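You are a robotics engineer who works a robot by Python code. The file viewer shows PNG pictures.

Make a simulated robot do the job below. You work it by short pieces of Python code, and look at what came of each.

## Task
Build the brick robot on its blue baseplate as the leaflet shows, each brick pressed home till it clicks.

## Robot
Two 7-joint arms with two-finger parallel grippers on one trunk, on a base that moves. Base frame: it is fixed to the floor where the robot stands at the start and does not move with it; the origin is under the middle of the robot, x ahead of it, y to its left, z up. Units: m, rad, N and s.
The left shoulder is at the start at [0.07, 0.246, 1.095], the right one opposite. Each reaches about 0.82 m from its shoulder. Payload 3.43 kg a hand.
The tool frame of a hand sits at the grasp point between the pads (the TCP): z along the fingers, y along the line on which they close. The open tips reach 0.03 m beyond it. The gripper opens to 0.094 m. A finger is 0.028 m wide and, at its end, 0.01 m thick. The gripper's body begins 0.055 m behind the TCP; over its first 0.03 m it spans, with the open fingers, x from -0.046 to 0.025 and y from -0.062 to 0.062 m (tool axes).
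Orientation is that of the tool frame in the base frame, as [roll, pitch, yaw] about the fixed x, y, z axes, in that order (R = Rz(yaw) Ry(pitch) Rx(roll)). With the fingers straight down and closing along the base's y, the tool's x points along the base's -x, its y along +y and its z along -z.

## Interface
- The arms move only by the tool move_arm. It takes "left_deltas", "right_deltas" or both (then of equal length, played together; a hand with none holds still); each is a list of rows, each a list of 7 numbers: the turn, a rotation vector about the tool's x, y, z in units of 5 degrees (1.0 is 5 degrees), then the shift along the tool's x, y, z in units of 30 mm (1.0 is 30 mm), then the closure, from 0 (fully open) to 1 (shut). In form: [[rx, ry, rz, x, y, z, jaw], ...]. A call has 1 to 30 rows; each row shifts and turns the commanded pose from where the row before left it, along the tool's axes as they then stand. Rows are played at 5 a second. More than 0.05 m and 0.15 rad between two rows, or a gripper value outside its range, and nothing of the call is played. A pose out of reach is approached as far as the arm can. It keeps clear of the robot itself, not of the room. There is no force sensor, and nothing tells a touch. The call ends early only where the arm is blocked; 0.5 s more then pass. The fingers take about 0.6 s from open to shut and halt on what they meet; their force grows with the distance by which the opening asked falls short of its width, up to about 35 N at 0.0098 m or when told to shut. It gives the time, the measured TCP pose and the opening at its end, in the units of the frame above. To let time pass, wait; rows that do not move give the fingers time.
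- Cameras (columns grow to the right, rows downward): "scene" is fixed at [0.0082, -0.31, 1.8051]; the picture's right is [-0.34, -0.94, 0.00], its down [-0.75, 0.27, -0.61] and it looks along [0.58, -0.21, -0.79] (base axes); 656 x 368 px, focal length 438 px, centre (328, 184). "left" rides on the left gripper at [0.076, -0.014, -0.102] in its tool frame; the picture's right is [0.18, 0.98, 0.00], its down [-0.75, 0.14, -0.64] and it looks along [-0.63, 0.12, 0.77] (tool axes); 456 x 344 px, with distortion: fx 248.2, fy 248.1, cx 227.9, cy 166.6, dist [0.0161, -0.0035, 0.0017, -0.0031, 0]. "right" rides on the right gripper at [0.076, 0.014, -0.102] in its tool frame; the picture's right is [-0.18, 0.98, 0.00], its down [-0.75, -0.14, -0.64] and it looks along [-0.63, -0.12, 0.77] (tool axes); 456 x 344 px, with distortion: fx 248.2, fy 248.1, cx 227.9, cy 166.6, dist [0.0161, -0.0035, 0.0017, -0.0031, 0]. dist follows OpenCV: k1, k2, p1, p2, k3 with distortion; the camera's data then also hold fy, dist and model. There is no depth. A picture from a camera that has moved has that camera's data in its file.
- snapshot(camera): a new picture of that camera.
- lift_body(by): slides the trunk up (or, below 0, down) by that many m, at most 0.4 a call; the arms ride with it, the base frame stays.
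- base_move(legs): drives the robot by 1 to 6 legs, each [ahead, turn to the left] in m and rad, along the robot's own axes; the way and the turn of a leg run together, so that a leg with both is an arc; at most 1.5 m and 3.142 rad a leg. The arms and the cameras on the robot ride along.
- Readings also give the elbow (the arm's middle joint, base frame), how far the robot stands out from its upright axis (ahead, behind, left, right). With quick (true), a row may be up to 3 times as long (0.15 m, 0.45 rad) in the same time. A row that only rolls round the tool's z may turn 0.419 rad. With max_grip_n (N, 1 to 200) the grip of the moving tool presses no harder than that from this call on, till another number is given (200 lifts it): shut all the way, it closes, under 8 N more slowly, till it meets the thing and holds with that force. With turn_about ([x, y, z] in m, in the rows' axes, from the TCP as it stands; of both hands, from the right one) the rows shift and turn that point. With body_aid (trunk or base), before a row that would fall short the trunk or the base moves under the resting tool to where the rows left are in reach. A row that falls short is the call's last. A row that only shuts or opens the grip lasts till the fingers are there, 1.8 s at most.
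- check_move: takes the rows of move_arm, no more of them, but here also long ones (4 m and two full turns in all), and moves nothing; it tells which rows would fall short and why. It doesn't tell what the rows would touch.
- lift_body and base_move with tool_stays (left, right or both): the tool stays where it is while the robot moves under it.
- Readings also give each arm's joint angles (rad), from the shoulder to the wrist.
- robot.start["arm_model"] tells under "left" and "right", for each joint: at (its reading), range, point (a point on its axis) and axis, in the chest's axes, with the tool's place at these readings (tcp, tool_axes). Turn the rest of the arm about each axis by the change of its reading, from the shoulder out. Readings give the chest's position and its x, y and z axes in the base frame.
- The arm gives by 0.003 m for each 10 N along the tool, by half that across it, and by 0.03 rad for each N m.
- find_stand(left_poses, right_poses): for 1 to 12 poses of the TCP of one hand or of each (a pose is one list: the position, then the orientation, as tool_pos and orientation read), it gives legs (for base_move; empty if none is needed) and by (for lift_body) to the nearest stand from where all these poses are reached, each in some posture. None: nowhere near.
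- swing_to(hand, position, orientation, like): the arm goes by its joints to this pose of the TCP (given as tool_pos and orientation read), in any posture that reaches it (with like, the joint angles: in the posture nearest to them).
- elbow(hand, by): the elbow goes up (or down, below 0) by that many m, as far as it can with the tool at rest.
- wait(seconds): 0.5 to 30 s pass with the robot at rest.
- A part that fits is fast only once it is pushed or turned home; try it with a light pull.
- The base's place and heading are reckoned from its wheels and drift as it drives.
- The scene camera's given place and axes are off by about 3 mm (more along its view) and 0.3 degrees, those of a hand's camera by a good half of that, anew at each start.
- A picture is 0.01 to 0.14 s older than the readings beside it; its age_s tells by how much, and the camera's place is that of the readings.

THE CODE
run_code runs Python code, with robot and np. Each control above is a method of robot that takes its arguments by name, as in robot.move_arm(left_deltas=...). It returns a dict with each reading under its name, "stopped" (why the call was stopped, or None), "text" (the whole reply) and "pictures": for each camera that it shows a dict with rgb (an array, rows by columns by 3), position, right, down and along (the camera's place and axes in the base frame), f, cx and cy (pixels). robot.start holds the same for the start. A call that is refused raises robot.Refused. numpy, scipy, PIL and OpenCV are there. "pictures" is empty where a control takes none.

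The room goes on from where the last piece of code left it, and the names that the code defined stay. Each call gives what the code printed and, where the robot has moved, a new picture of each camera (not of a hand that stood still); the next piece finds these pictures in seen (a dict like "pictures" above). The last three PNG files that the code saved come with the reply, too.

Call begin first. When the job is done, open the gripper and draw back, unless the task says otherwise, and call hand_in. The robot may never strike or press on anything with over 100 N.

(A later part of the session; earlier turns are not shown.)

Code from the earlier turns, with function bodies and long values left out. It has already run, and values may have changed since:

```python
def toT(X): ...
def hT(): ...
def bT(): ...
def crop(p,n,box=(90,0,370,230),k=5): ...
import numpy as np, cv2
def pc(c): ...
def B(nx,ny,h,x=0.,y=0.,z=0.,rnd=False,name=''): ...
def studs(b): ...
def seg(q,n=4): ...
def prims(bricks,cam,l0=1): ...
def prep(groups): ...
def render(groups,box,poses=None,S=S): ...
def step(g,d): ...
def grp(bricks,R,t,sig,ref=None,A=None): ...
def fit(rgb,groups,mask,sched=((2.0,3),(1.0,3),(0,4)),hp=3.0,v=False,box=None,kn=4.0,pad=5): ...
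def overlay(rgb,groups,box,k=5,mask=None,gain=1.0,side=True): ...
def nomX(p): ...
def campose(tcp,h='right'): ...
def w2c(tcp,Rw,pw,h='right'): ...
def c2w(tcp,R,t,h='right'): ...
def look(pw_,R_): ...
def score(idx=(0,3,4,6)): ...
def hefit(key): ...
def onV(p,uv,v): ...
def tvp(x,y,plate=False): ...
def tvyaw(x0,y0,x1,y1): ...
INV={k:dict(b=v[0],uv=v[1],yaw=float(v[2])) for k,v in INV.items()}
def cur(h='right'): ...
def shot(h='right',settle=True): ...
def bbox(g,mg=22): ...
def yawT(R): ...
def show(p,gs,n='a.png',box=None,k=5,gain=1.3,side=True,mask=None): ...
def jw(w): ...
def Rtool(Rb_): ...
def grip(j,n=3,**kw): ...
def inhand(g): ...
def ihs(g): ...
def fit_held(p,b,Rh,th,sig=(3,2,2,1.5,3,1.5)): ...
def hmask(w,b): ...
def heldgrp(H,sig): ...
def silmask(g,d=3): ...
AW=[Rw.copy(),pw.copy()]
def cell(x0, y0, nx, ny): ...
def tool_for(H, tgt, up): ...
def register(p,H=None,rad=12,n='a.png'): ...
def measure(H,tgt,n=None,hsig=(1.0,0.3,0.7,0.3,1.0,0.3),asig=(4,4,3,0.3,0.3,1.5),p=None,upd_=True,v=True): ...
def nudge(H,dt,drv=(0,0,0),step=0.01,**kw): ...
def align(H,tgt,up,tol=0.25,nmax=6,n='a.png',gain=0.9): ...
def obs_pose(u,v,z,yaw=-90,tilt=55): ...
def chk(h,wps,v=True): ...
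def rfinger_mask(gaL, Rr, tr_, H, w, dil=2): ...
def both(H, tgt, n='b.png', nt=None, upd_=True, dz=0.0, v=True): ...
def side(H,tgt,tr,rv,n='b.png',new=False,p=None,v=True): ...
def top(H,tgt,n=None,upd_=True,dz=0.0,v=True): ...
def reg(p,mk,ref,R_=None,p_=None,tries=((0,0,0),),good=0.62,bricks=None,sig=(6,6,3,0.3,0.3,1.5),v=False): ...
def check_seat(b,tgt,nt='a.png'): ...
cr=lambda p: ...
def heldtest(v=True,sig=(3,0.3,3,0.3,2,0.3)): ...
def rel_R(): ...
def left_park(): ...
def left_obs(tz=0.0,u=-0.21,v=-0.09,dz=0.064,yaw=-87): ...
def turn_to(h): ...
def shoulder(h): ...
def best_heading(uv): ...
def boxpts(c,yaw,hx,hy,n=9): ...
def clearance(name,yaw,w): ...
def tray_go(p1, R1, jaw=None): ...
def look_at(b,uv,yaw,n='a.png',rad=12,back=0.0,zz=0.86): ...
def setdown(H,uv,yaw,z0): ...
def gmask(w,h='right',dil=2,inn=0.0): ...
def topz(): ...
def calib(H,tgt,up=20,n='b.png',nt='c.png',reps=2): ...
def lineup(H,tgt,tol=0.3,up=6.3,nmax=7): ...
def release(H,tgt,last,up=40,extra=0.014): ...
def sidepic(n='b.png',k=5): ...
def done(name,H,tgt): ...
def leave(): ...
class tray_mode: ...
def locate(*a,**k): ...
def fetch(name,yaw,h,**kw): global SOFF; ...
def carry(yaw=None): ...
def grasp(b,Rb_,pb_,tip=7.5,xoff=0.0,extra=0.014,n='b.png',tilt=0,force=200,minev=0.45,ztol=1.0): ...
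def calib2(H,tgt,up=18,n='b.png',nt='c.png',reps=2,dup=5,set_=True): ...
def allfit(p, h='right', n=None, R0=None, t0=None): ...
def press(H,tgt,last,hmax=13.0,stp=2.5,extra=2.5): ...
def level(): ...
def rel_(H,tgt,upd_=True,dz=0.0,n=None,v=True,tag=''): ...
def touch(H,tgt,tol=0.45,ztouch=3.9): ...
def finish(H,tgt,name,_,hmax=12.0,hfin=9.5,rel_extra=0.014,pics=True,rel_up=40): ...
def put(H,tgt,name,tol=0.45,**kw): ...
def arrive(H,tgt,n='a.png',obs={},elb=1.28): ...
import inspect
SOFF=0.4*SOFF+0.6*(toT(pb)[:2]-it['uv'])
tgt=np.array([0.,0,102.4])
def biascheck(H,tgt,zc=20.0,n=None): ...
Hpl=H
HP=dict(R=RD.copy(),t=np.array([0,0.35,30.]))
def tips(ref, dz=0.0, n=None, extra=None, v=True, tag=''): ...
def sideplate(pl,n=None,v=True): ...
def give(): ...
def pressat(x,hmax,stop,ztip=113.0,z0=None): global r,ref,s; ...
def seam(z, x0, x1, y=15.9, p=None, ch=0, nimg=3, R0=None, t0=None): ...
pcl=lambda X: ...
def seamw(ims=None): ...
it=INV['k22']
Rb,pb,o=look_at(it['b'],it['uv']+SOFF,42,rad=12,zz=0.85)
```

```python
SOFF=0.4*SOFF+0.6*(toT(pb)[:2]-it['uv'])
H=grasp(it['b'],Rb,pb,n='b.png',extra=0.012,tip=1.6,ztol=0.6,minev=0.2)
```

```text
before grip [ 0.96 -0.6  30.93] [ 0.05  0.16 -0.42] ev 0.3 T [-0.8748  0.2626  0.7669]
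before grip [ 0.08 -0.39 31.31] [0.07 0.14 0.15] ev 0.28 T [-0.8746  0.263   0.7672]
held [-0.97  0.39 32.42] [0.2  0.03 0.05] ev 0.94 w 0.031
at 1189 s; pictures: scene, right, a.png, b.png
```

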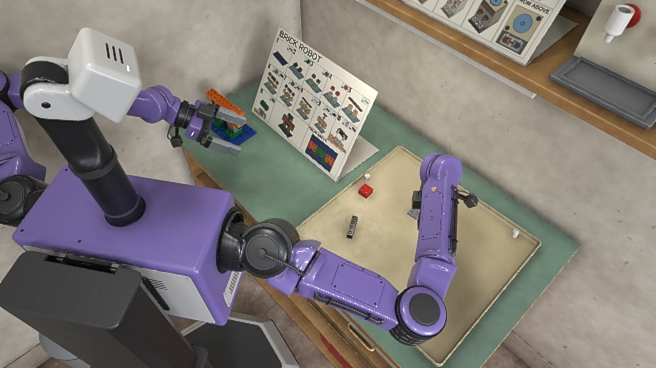

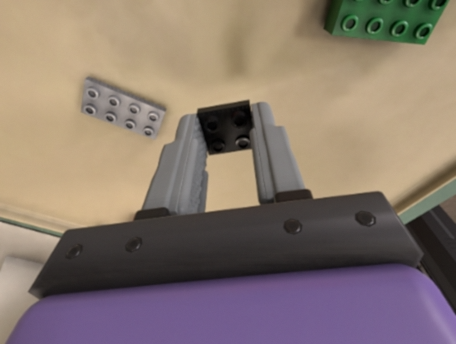

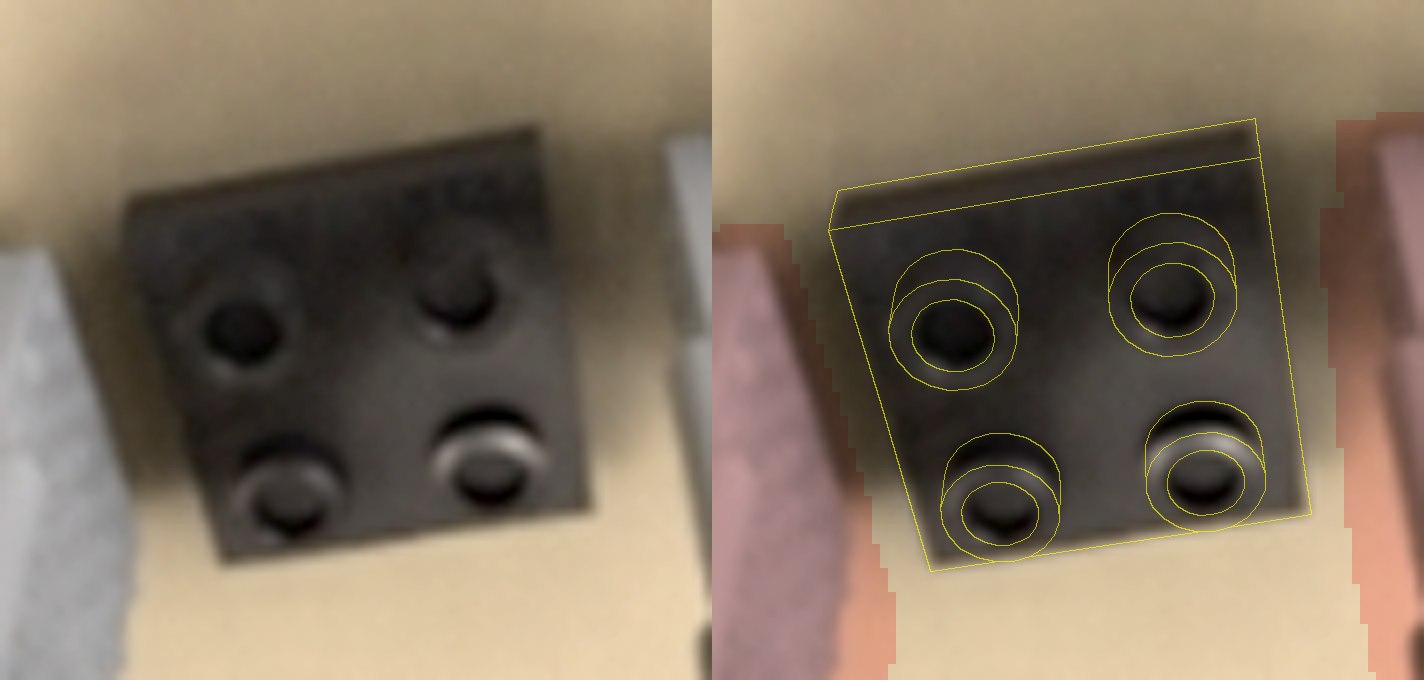

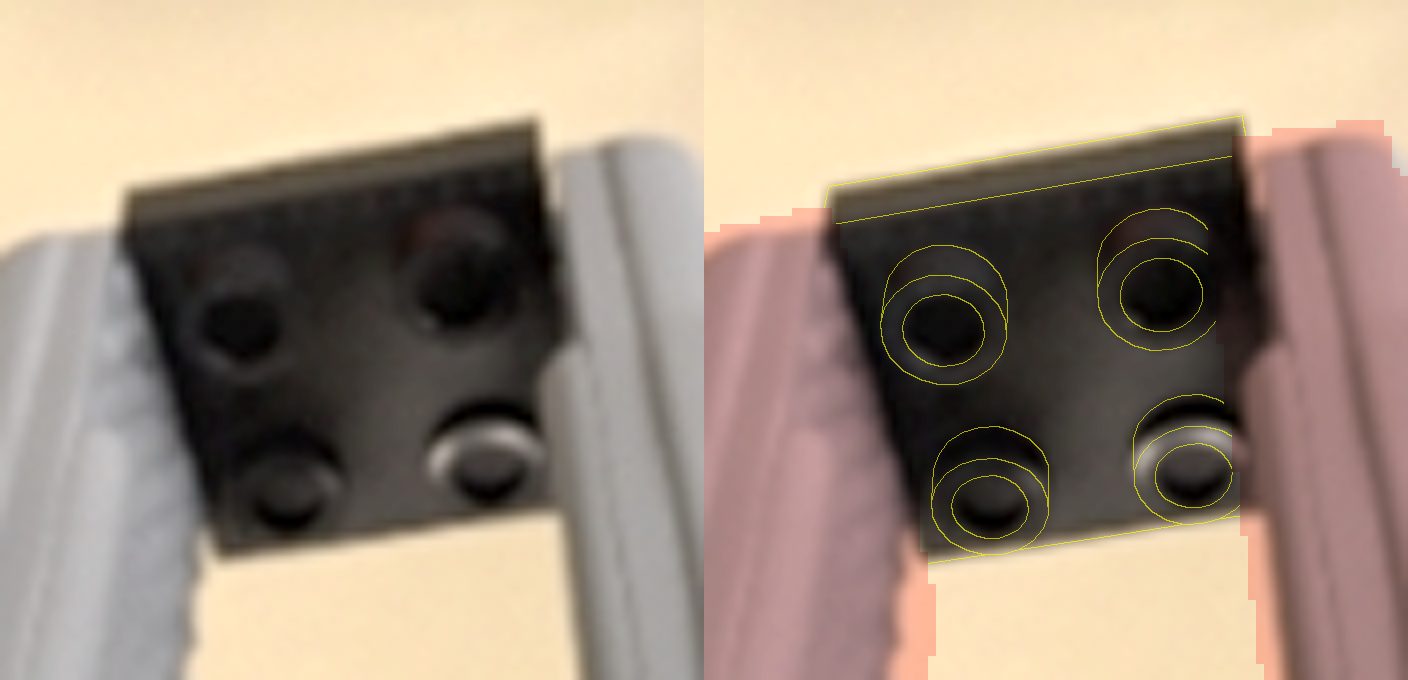

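```python
tgt=np.array([0.,0,108.8])
arrive(H,tgt,n=None,obs=dict(dz=0.04,u=-0.23))
calib(H,tgt)
```

```text
right T [-0.726  0.17   1.   ] err [-0.2  1.8 -0.3] [-0.    0.06  0.19] elbow [-1.02  0.03  1.08] q [2.68 1.68 0.8  2.22 0.76 2.44 2.66]
base [-0.616 -0.339] hd -9.8
right T [-0.204  0.143  0.965] err [-1.  -1.3 -0.6] [ 0.12  0.03 -0.18] elbow [-0.52  0.13  1.27] q [2.73 0.81 0.13 1.72 1.87 1.37 2.76]
reg shift [ 0.3  1.5 -0.8] T [-0.172  0.14   0.768] yaw 1.91 ev 0.73
left T [-0.205  0.025  0.932] err [-0.9  0.4 -0.7] [ 0.01 -0.11 -0.38] elbow [-0.25 -0.44  1.16] q [ 1.84 -0.2   1.08  1.33 -1.19 -0.1   0.09]
 rel [ 0.13  0.39 21.31] rot [ 0.02 -0.08  0.04] | ev 0.61 dev [0.2 0.3 1.3] slip 0
calib: inhand [-1.13  0.54 32.63] [ 0.22 -0.06  0.15] ev 0.62 | top [ 0.28  0.54 21.1 ] [ 0.01 -0.17 -0.05] side [-2.96  0.53 21.58] -0.2 ev 0.83 lam -1.79 res [-2.17 -1.3 ]
 rel [ 0.78  0.91 14.55] rot [ 0.05 -0.15  0.03] | ev 0.58 dev [-0.2  1.2  1.1] slip 0
calib: inhand [-1.16  0.55 32.81] [0.23 0.06 0.09] ev 0.66 | top [ 0.97  1.07 14.17] [ 0.02 -0.12 -0.  ] side [-2.22  1.15 14.8 ] -0.08 ev 0.82 lam -1.88 res [-2.06 -1.24]
in-hand [-0.27  0.71 31.25]
at 1207 s; pictures: scene, right, left, b.png, c.png
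```

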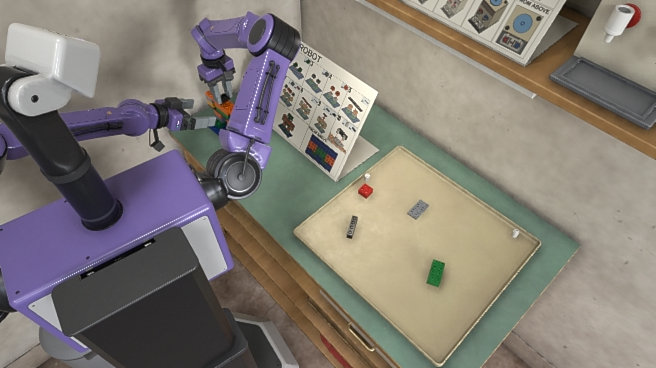

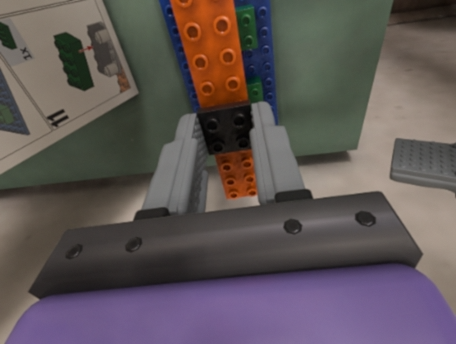

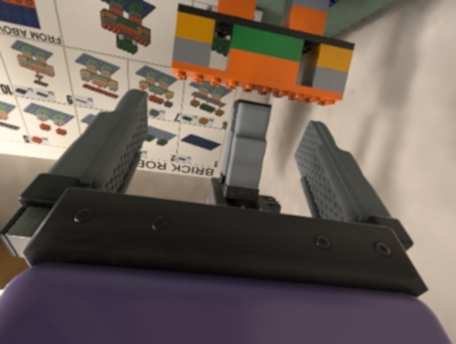

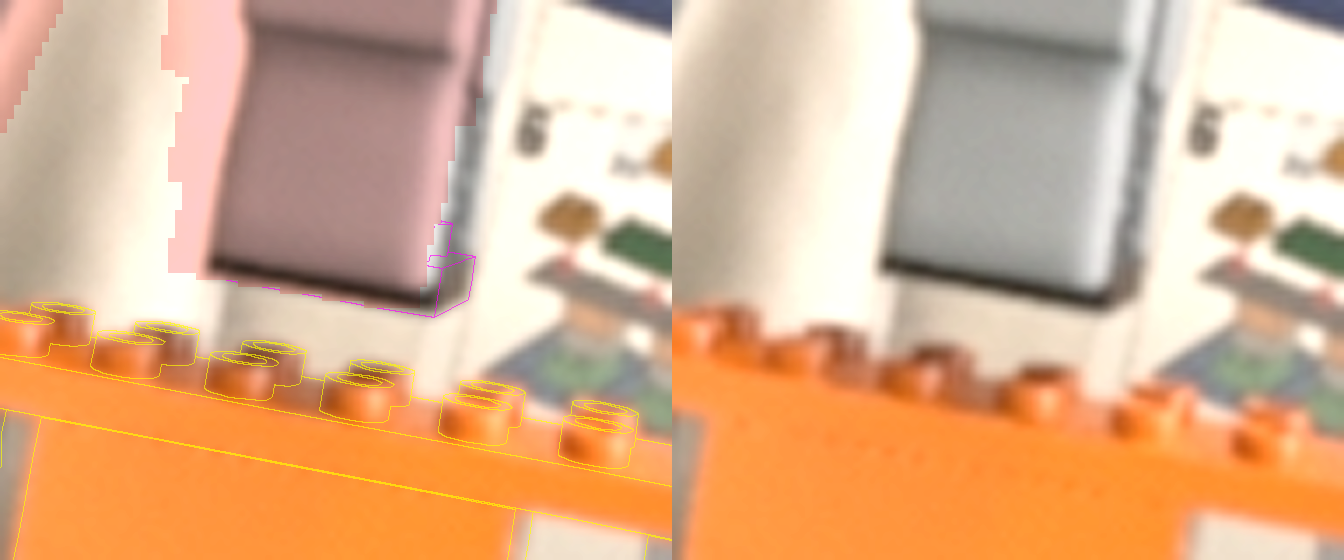

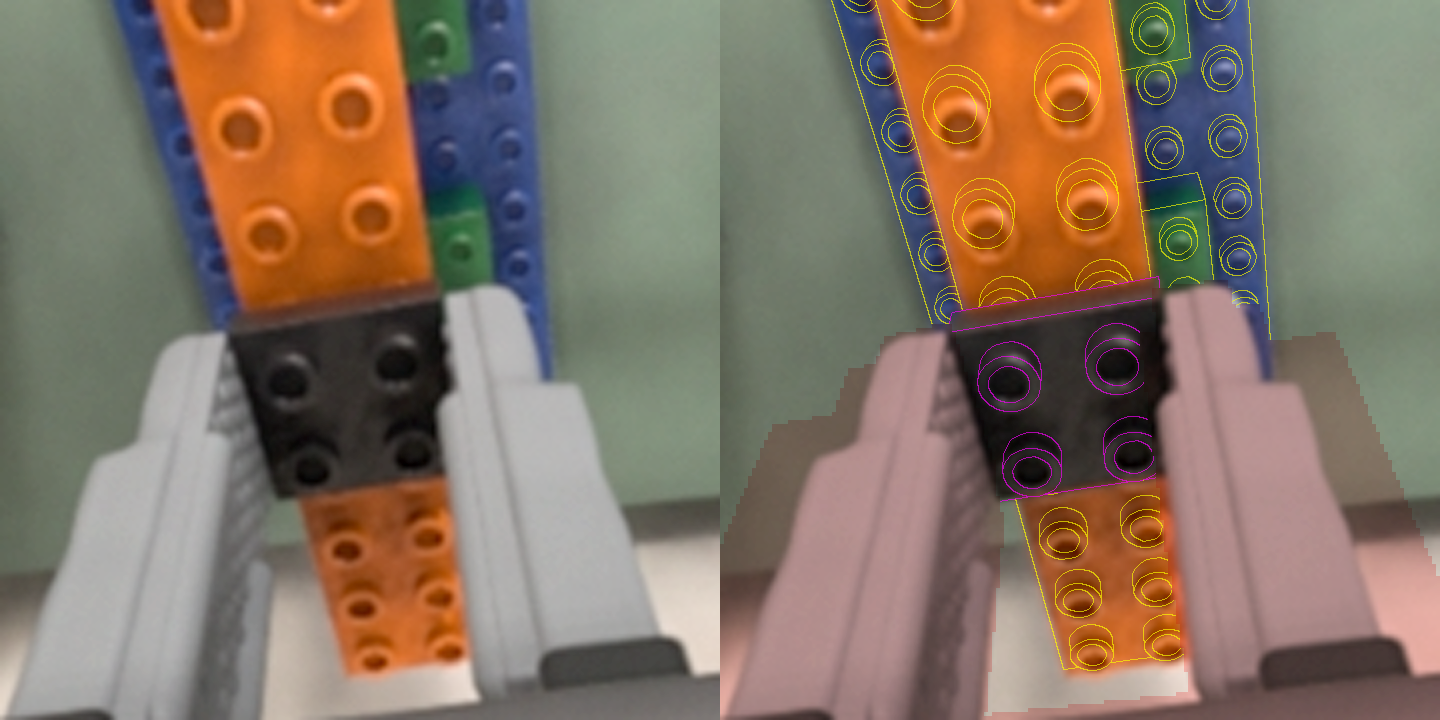

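```python
AW[1]=AW[1]+AW[0]@np.array([0.0025,0,0]);H['good']=0.8
H['R'],H['t']=H['top']['R'],H['top']['t'];H.pop('top')
calib(H,tgt)
```

```text
rel [-0.61 -1.01 19.14] rot [-0.18  0.18 -0.2 ] | ev 0.84 dev [-0.5 -1.  -0.9] slip 0
calib: inhand [-1.44  0.48 33.27] [0.24 0.06 0.17] ev 0.71 | top [-0.31 -1.07 18.58] [-0.2   0.24 -0.25] side [-0.72 -1.14 19.52] 0.12 ev 0.83 lam -0.87 res [0.11 0.07]
 rel [ 0.41 -0.65 15.34] rot [-0.17  0.15  0.35] | ev 0.84 dev [ 0.2 -0.6  0.7] slip 0
calib: inhand [-1.11  0.45 32.84] [ 0.24 -0.06  0.11] ev 0.65 | top [ 0.38 -0.74 15.23] [-0.18  0.09  0.36] side [ 0.29 -0.87 15.83] 0.12 ev 0.83 lam -0.48 res [0.2  0.12]
in-hand [-0.95  0.53 32.51]
at 1209 s; pictures: scene, right, b.png, c.png
```

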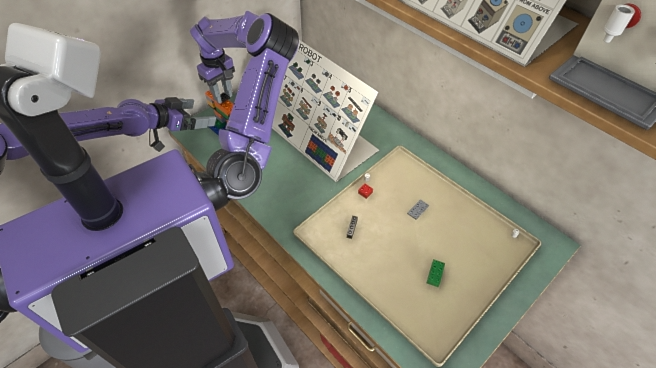

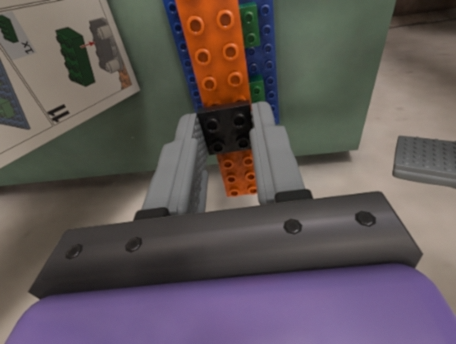

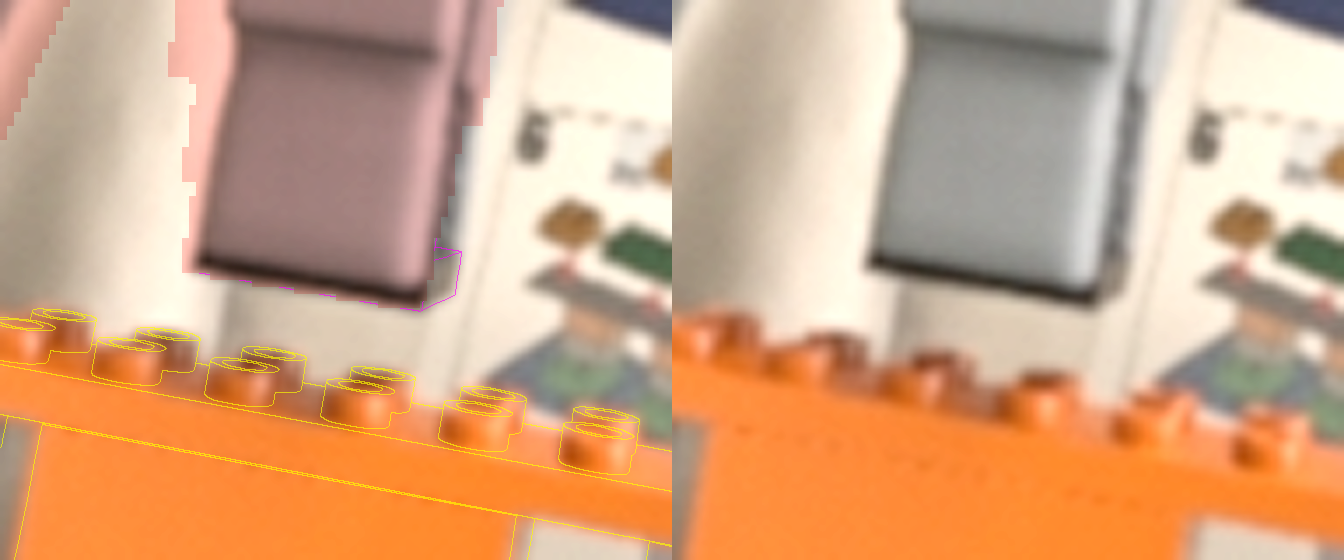

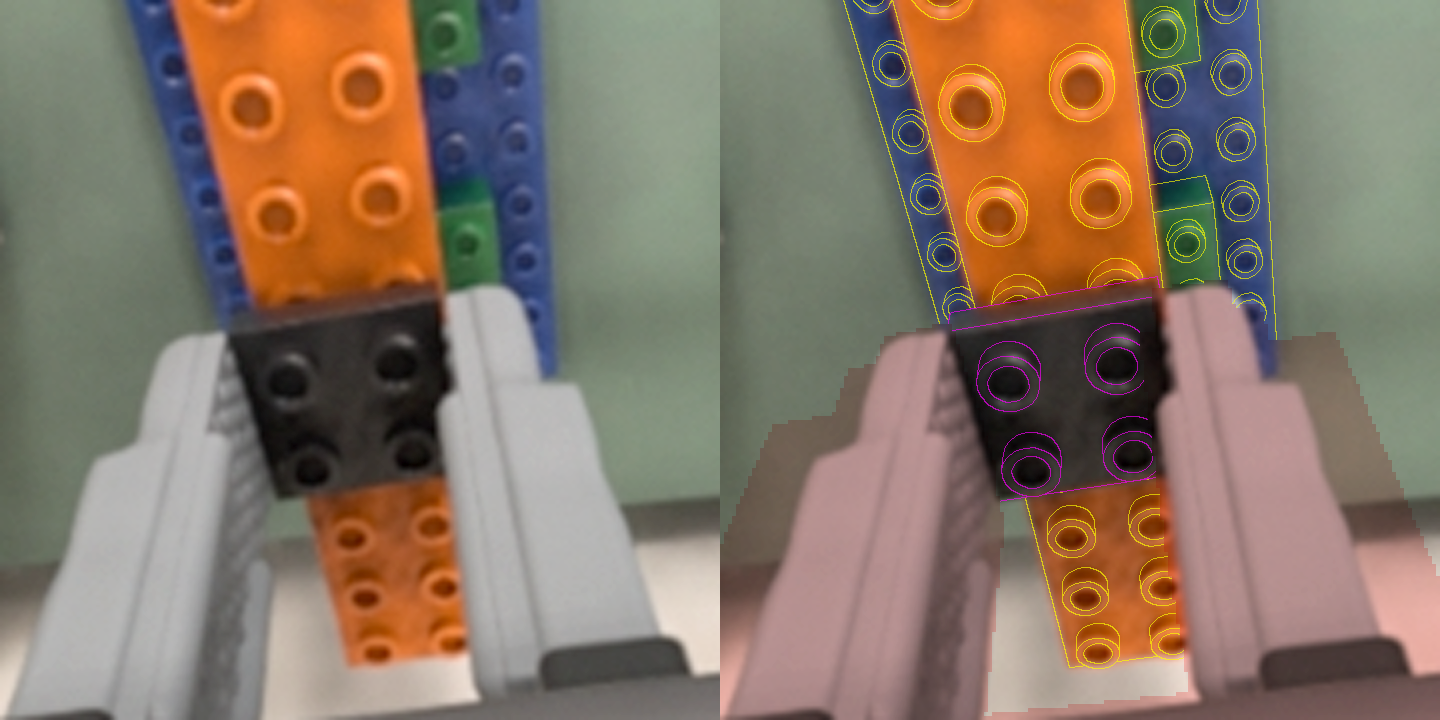

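```python
H['good']=0.76
_=put(H,tgt,'k22',hmax=11.5,hfin=9.0); print(_ is True)
```

```text
al rel [0.32 0.21 5.93] rot [-0.2   0.18  0.35] | ev 0.81 dev [ 0.3  0.2 -0.8] slip -0.07
  touch rel [0.35 0.05 4.66] rot [-0.19  0.16  0.34] | ev 0.82 dev [ 0.2 -0.   0.1] slip 0.08
  touch rel [0.1  0.02 3.6 ] rot [-0.19  0.06 -0.  ] | ev 0.82 dev [ 0.1 -0.   0.7] slip 0.06
  press rel [0.07 0.02 3.11] rot [-0.23  0.06 -0.04] | ev 0.82 dev [ 0.1 -0.   2.7] slip -0.21
  press rel [0.09 0.04 2.7 ] rot [-0.29 -0.   -0.02] | ev 0.81 dev [0.1 0.  4.8] slip -0.3
  press rel [ 0.08  0.02 -0.06] rot [-0.31  0.05 -0.01] | ev 0.82 dev [ 0.1 -0.   4.6] slip -0.24
  press rel [ 0.08  0.01 -0.06] rot [-0.39  0.02 -0.02] | ev 0.82 dev [0.1 0.  7.1] slip -0.29
  final rel [ 0.08  0.03 -0.09] rot [-0.43 -0.01 -0.01] | ev 0.82 dev [0.1 0.1 9. ] slip -0.26
   side [-0.43  0.13 -0.43] [-0.39 -0.25 -0.04] ev 0.85 sd [0.2  0.08]
seat: rel [-0.02 -0.02  0.51] -> z if x=0: 0.46 rot [-0.01 -0.02 -0.17] ev 0.77
True
at 1222 s; pictures: scene, right, a.png, b.png
```

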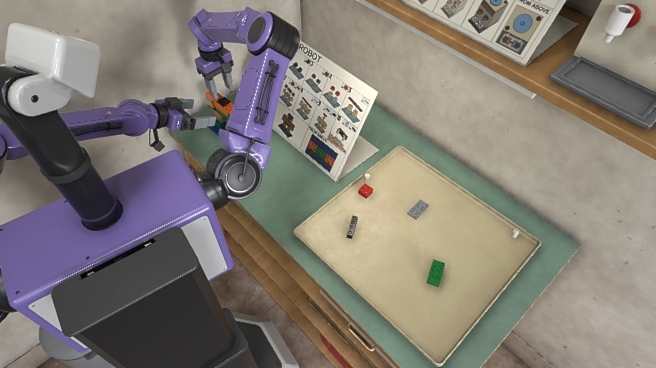

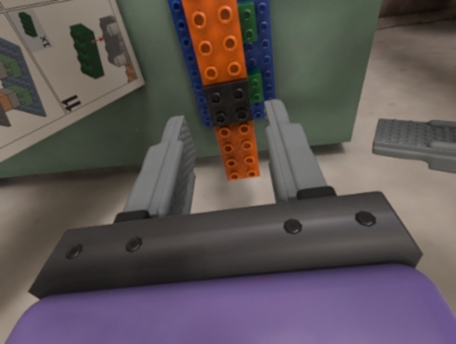

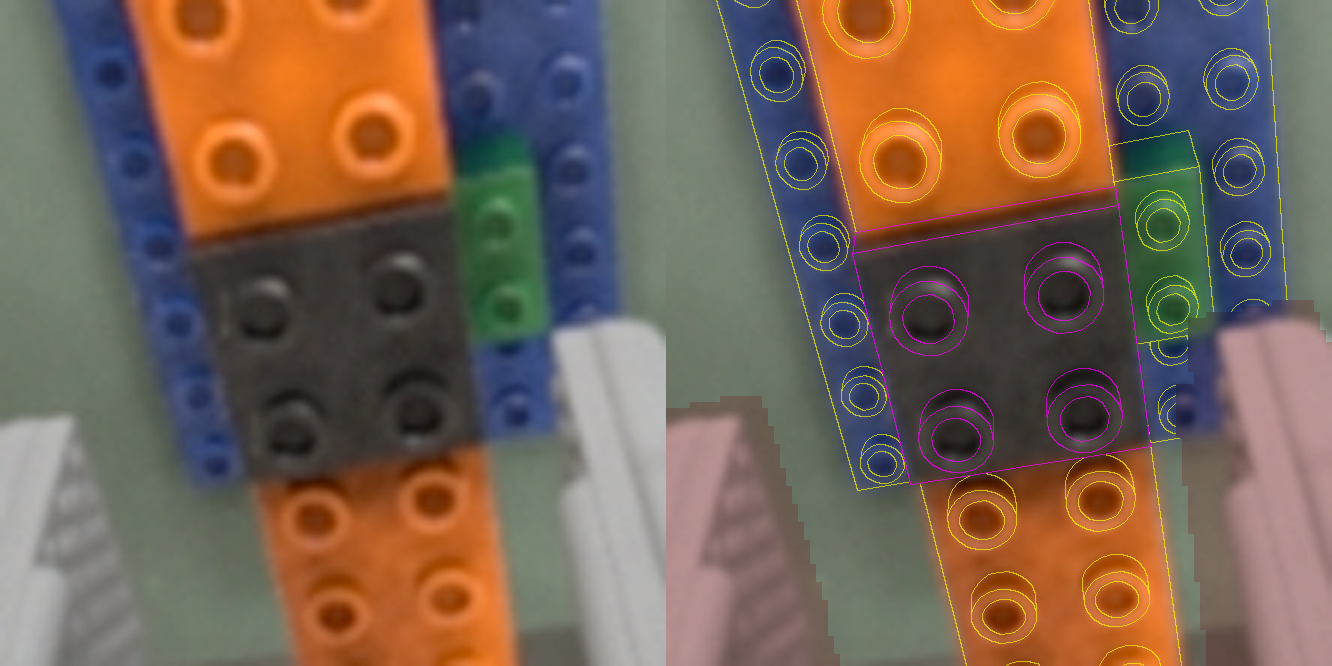

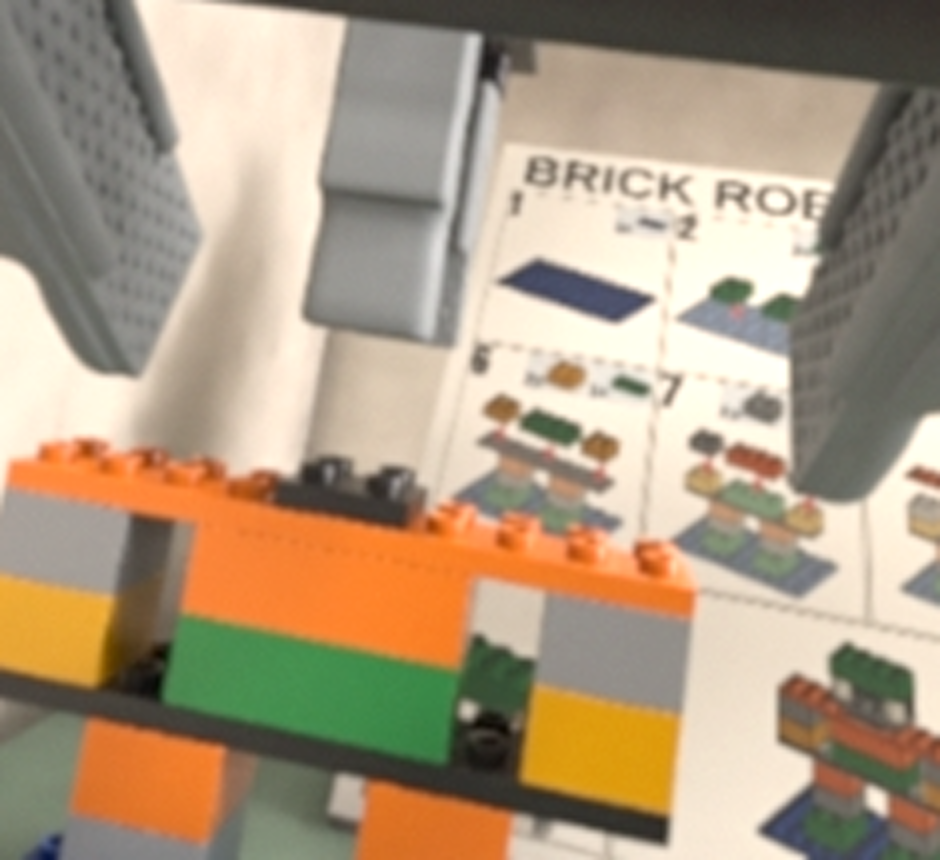

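```python
leave()
H=fetch('gr24',93,-45,n='b.png',extra=0.012,tip=1.4,ztol=0.6,minev=0.3)
```

```text
left T [-0.202 -0.237  1.   ] err [-1.3 -2.7  1.2] [-0.05 -0.14  0.02] elbow [-0.27 -0.72  1.16] q [ 1.92  0.8   1.21  2.17 -1.12 -0.36 -0.16]
base [-0.621 -0.345] hd -45.0
right T [-0.814  0.333  0.86 ] err [1.6 2.4 1.1] [ 0.27  0.1  -0.  ] elbow [-0.98  0.04  1.04] q [ 2.15  1.92  1.03  1.69  0.74  1.97 -0.09]
seen [-0.8111  0.3322  0.7653] yaw 94.1 ev 0.79 shift [ 0.0034 -0.0005]
before grip [ 0.12  0.02 31.58] [0.35 0.2  0.07] ev 0.6 T [-0.8089  0.3319  0.7652]
held [-0.37  0.42 31.58] [ 0.28 -0.05  0.1 ] ev 0.54 w 0.031
at 1244 s; pictures: scene, right, left, a.png, b.png
```

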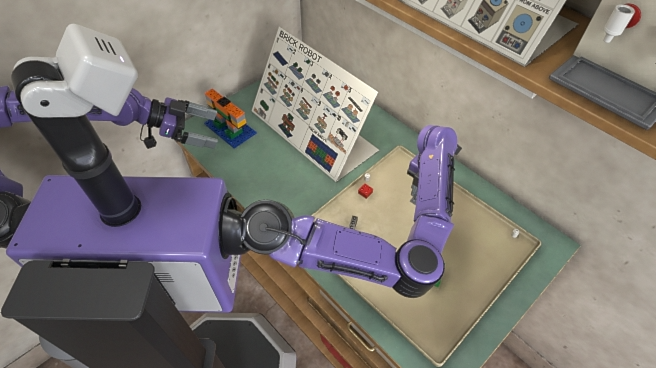

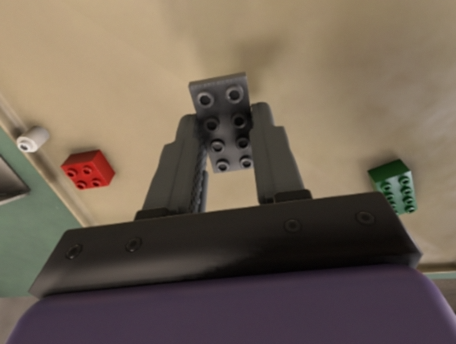

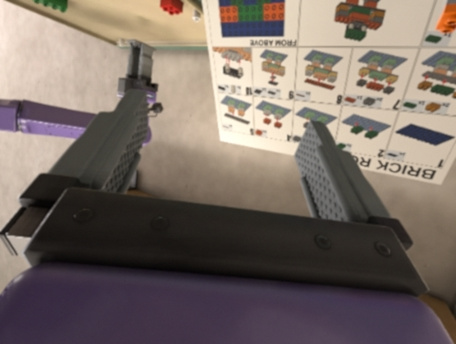

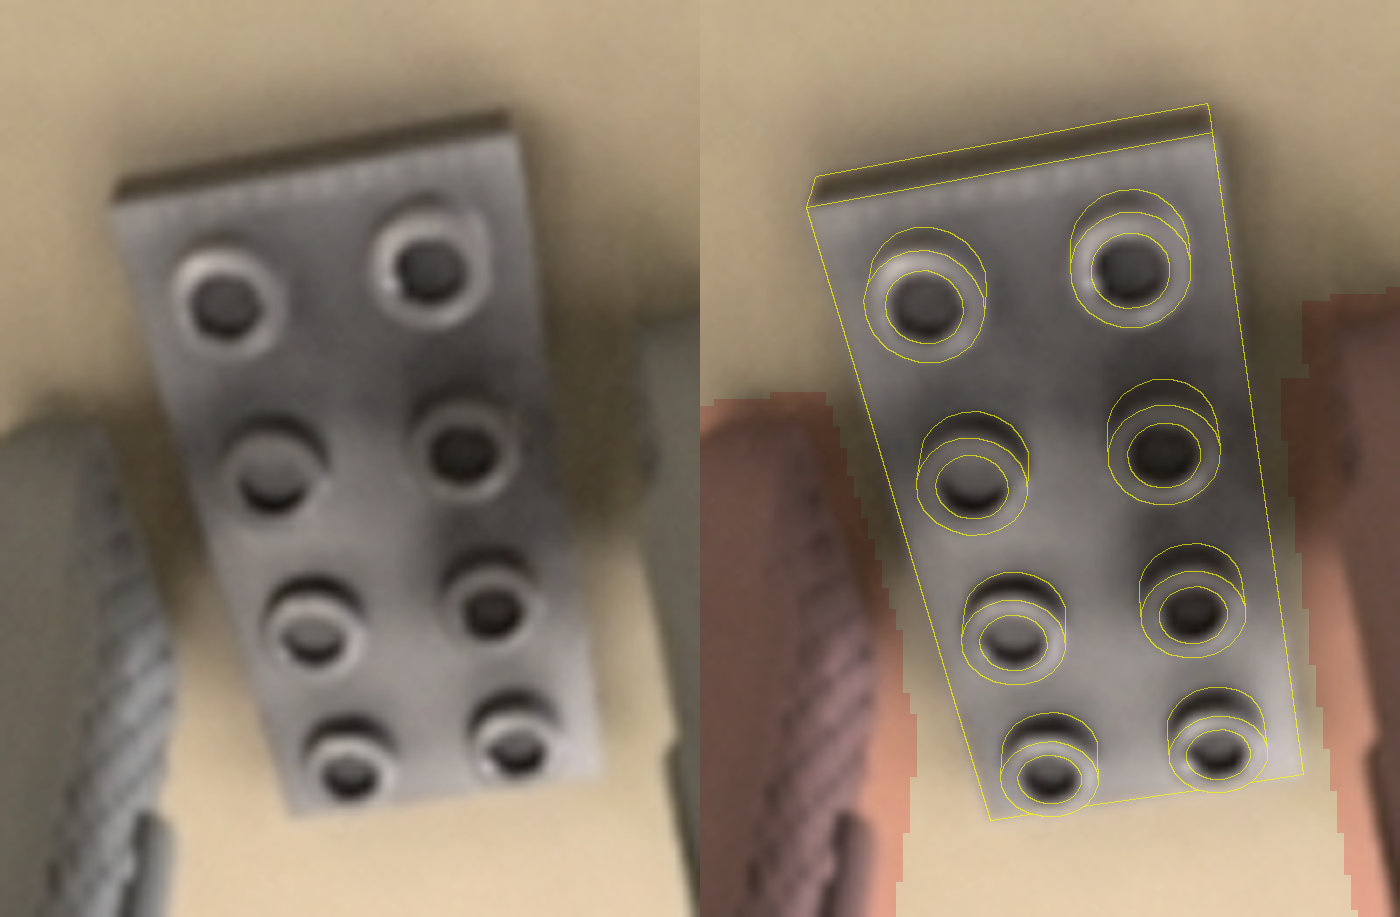

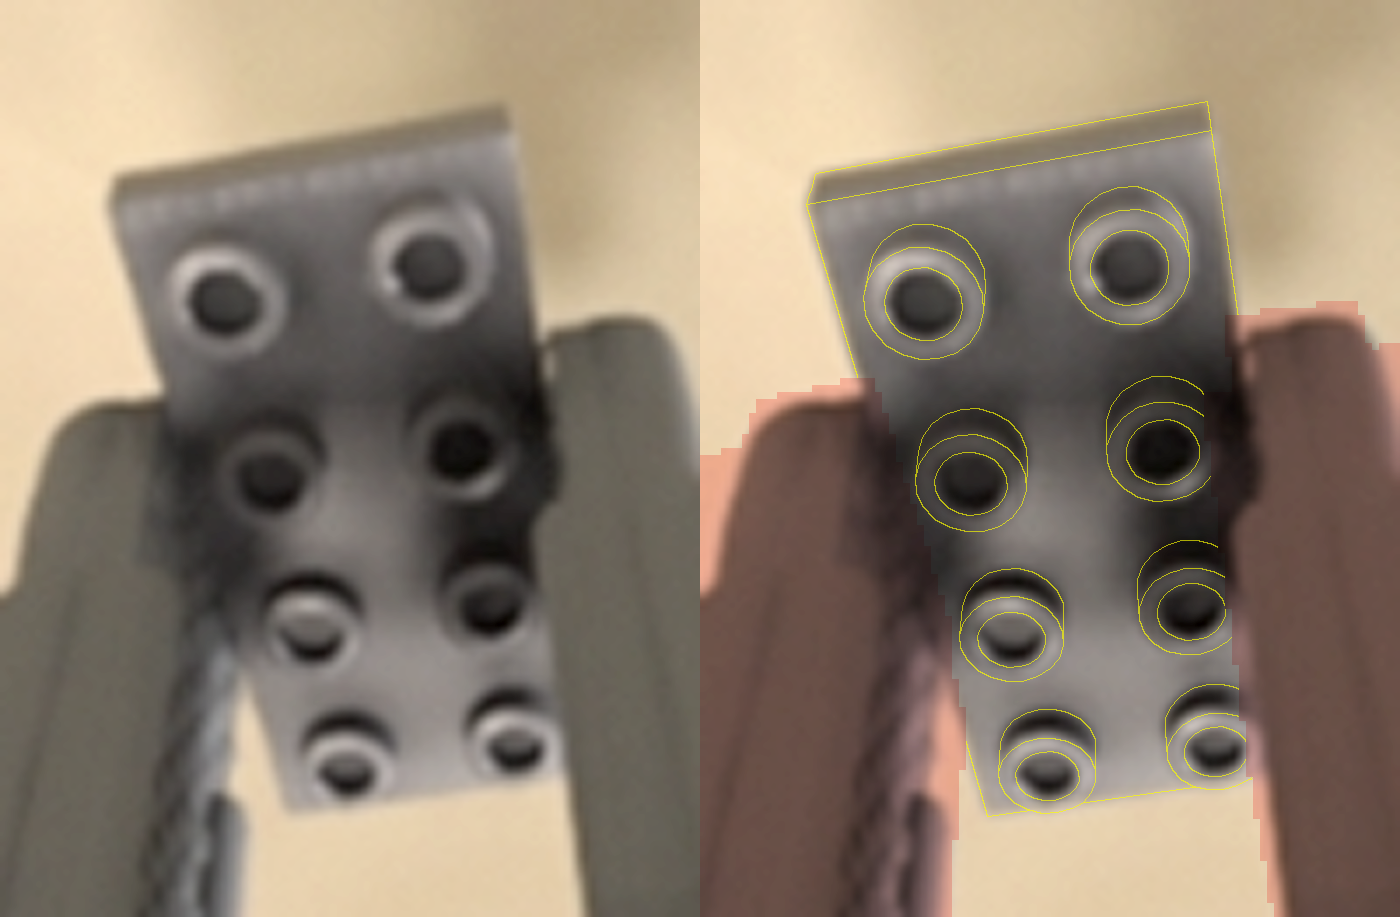

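```python
src=inspect.getsource(arrive).replace("good=0.6,","good=0.82,");exec(src)
tgt=np.array([0.,0,115.2]);H['good']=0.8
arrive(H,tgt,n=None,obs=dict(dz=0.04,u=-0.2))
calib(H,tgt)
```

```text
right T [-0.636  0.179  1.   ] err [-0.7 -2.  -1.6] [-0.21 -0.02  0.13] elbow [-0.94  0.09  1.07] q [2.6  1.7  0.88 2.24 0.74 2.45 2.63]
base [-0.619 -0.344] hd -8.3
right T [-0.2    0.141  0.969] err [0.7 0.6 0.3] [-0.06 -0.05 -0.02] elbow [-0.51  0.14  1.27] q [2.77 0.85 0.11 1.73 1.83 1.4  2.77]
reg shift [-1.4  0.3  0.5] T [-0.17   0.138  0.768] yaw 2.41 ev 0.84
left T [-0.173  0.023  0.938] err [-0.1  0.2  0.8] [ 0.01  0.12 -0.1 ] elbow [-0.25 -0.47  1.11] q [ 1.64 -0.16  1.29  1.18 -1.11 -0.33 -0.14]
 rel [-0.95  0.01 20.49] rot [ 0.01 -0.07  0.27] | ev 0.85 dev [-0.8  0.   0.5] slip 0
calib: inhand [-0.67  0.37 34.56] [ 0.38 -0.06  0.12] ev 0.73 | top [-0.65 -0.02 17.51] [-0.09 -0.07  0.25] side [ 0.13 -0.03 18.09] -0.72 ev 0.82 lam -0.09 res [0.83 0.49]
 rel [-0.3  -1.05 18.1 ] rot [ 0.06 -0.07 -0.25] | ev 0.84 dev [-0.1 -1.1  0.2] slip 0
calib: inhand [-0.76  0.36 34.7 ] [ 0.33 -0.17  0.07] ev 0.73 | top [ 0.09 -1.09 14.97] [ 0.01 -0.19 -0.23] side [ 0.04 -1.13 15.82] -0.15 ev 0.82 lam -0.65 res [0.33 0.19]
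in-hand [-0.54  0.4  34.33]
at 1265 s; pictures: scene, right, left, b.png, c.png
```

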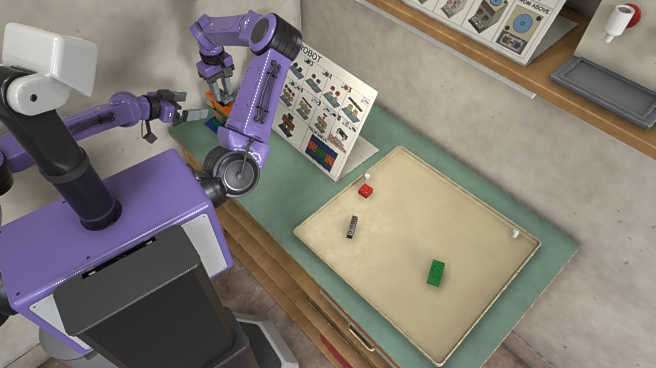

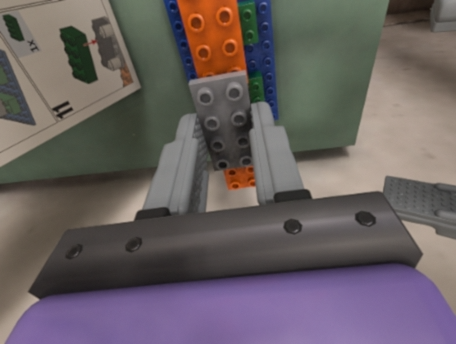

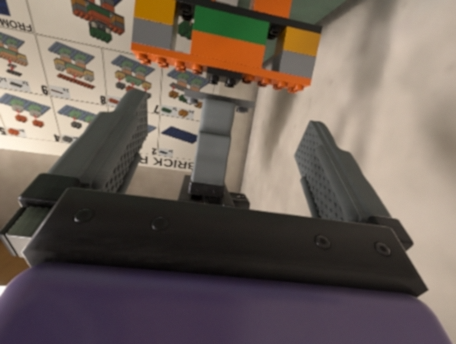

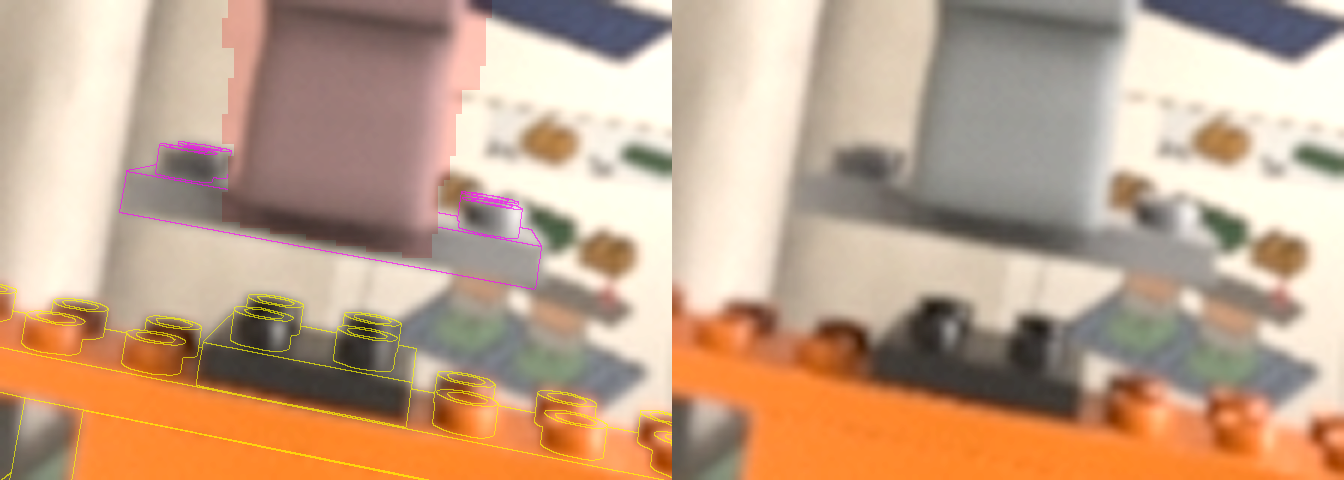

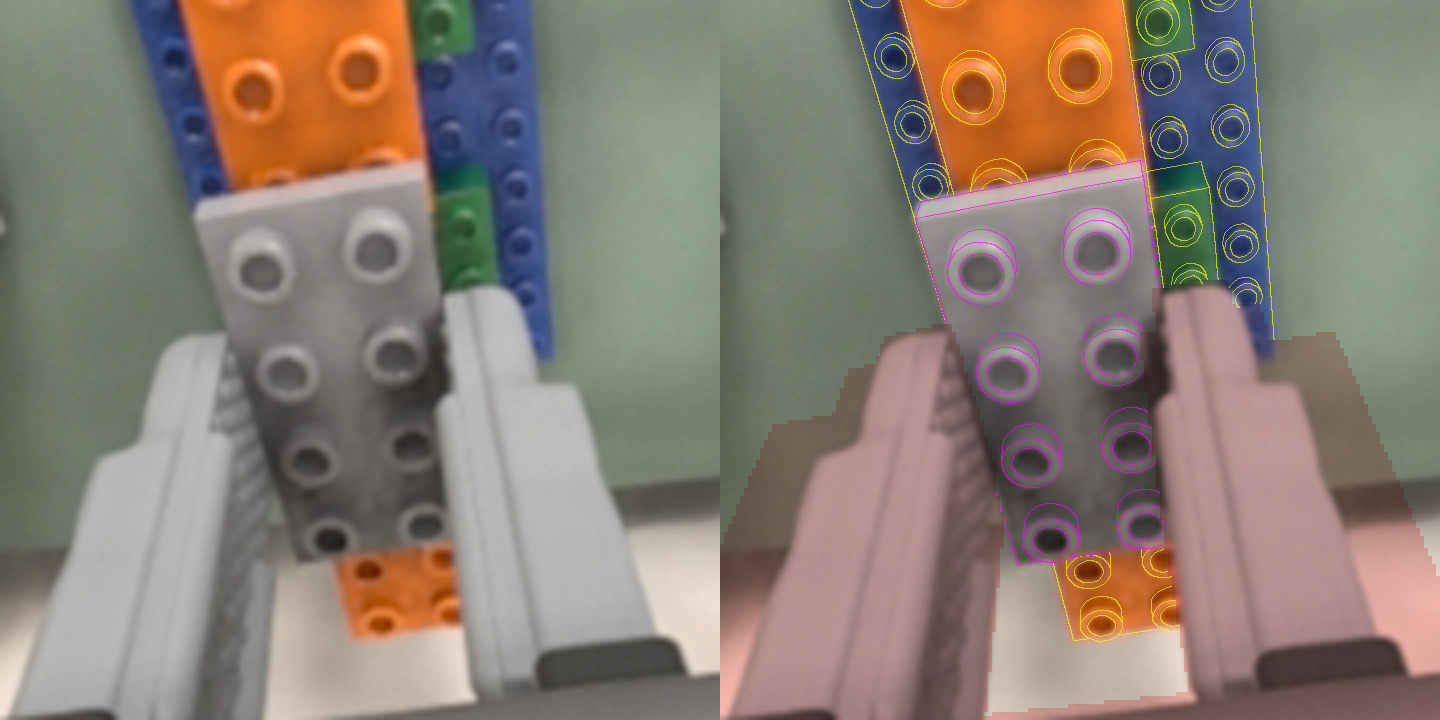

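```python
H['good']=0.76;H['t']=np.array([-0.55,0.45,34.35])
_=lineup(H,tgt,tol=0.5,nmax=3,up=6.0)
side(H,tgt,_[0],_[1],'b.png');
```

```text
al rel [-0.71 -0.42  5.49] rot [-0.04 -0.14  0.28] | ev 0.81 dev [-0.7 -0.3 -1. ] slip -0.2
  al rel [ 0.1  -0.16  6.01] rot [-0.01 -0.16 -0.26] | ev 0.82 dev [ 0.3 -0.1  0.1] slip -0.25
   side [ 0.28 -0.05  6.53] [-0.05 -0.3  -0.23] ev 0.82 sd [0.14 0.08]
at 1268 s; pictures: scene, right, b.png
```

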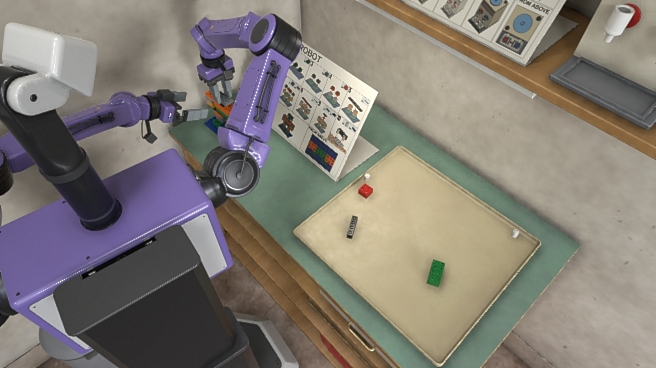

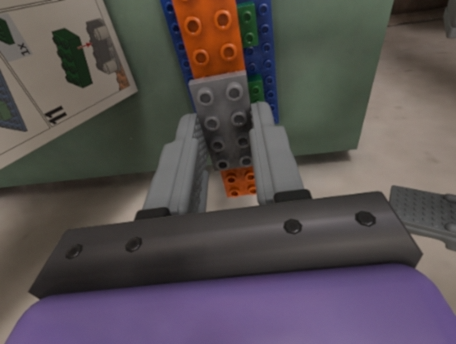

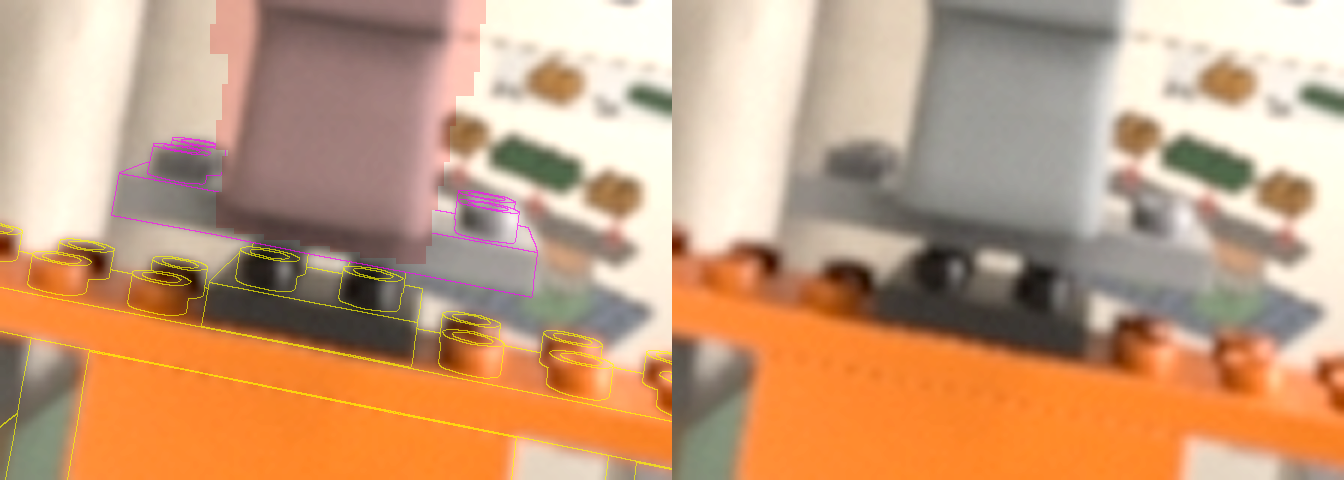

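```python
_=touch(H,tgt,tol=0.45)
if max(abs(_[0][:2]))<0.7: _=finish(H,tgt,'gr24',_,hmax=11.5,hfin=9.0)
print(_ is True)
```

```text
touch rel [ 0.16 -0.36  4.72] rot [-0.02 -0.12 -0.21] | ev 0.82 dev [ 0.1 -0.3  0.1] slip -0.24
  touch rel [-0.25 -0.02  3.6 ] rot [-0.03 -0.14 -0.18] | ev 0.83 dev [-0.2 -0.1  0.8] slip 0.47
  press rel [-0.19 -0.01  2.81] rot [-0.08 -0.19 -0.07] | ev 0.83 dev [-0.1 -0.1  2.5] slip 0.72
  press rel [-0.07 -0.03  2.35] rot [-0.05 -0.22 -0.12] | ev 0.83 dev [-0.1 -0.1  4.5] slip 0.68
  press rel [ 0.45 -0.    1.86] rot [-0.23 -0.29 -0.13] | ev 0.83 dev [ 0.5 -0.   6.5] slip -0.08
  press rel [ 0.67 -0.03 -0.69] rot [-0.24 -0.3  -0.11] | ev 0.82 dev [ 0.7 -0.   6.5] slip -0.34
  press rel [ 0.71 -0.05 -0.78] rot [-0.27 -0.35 -0.13] | ev 0.82 dev [ 0.7 -0.1  8.9] slip -0.35
   side [ 0.57 -0.03 -0.18] [-0.38 -0.17 -0.1 ] ev 0.85 sd [0.16 0.1 ]
seat: rel [ 0.    0.08 -0.03] -> z if x=0: -0.02 rot [-0.04 -0.03  0.22] ev 0.79
True
at 1280 s; pictures: scene, right, a.png, b.png
```

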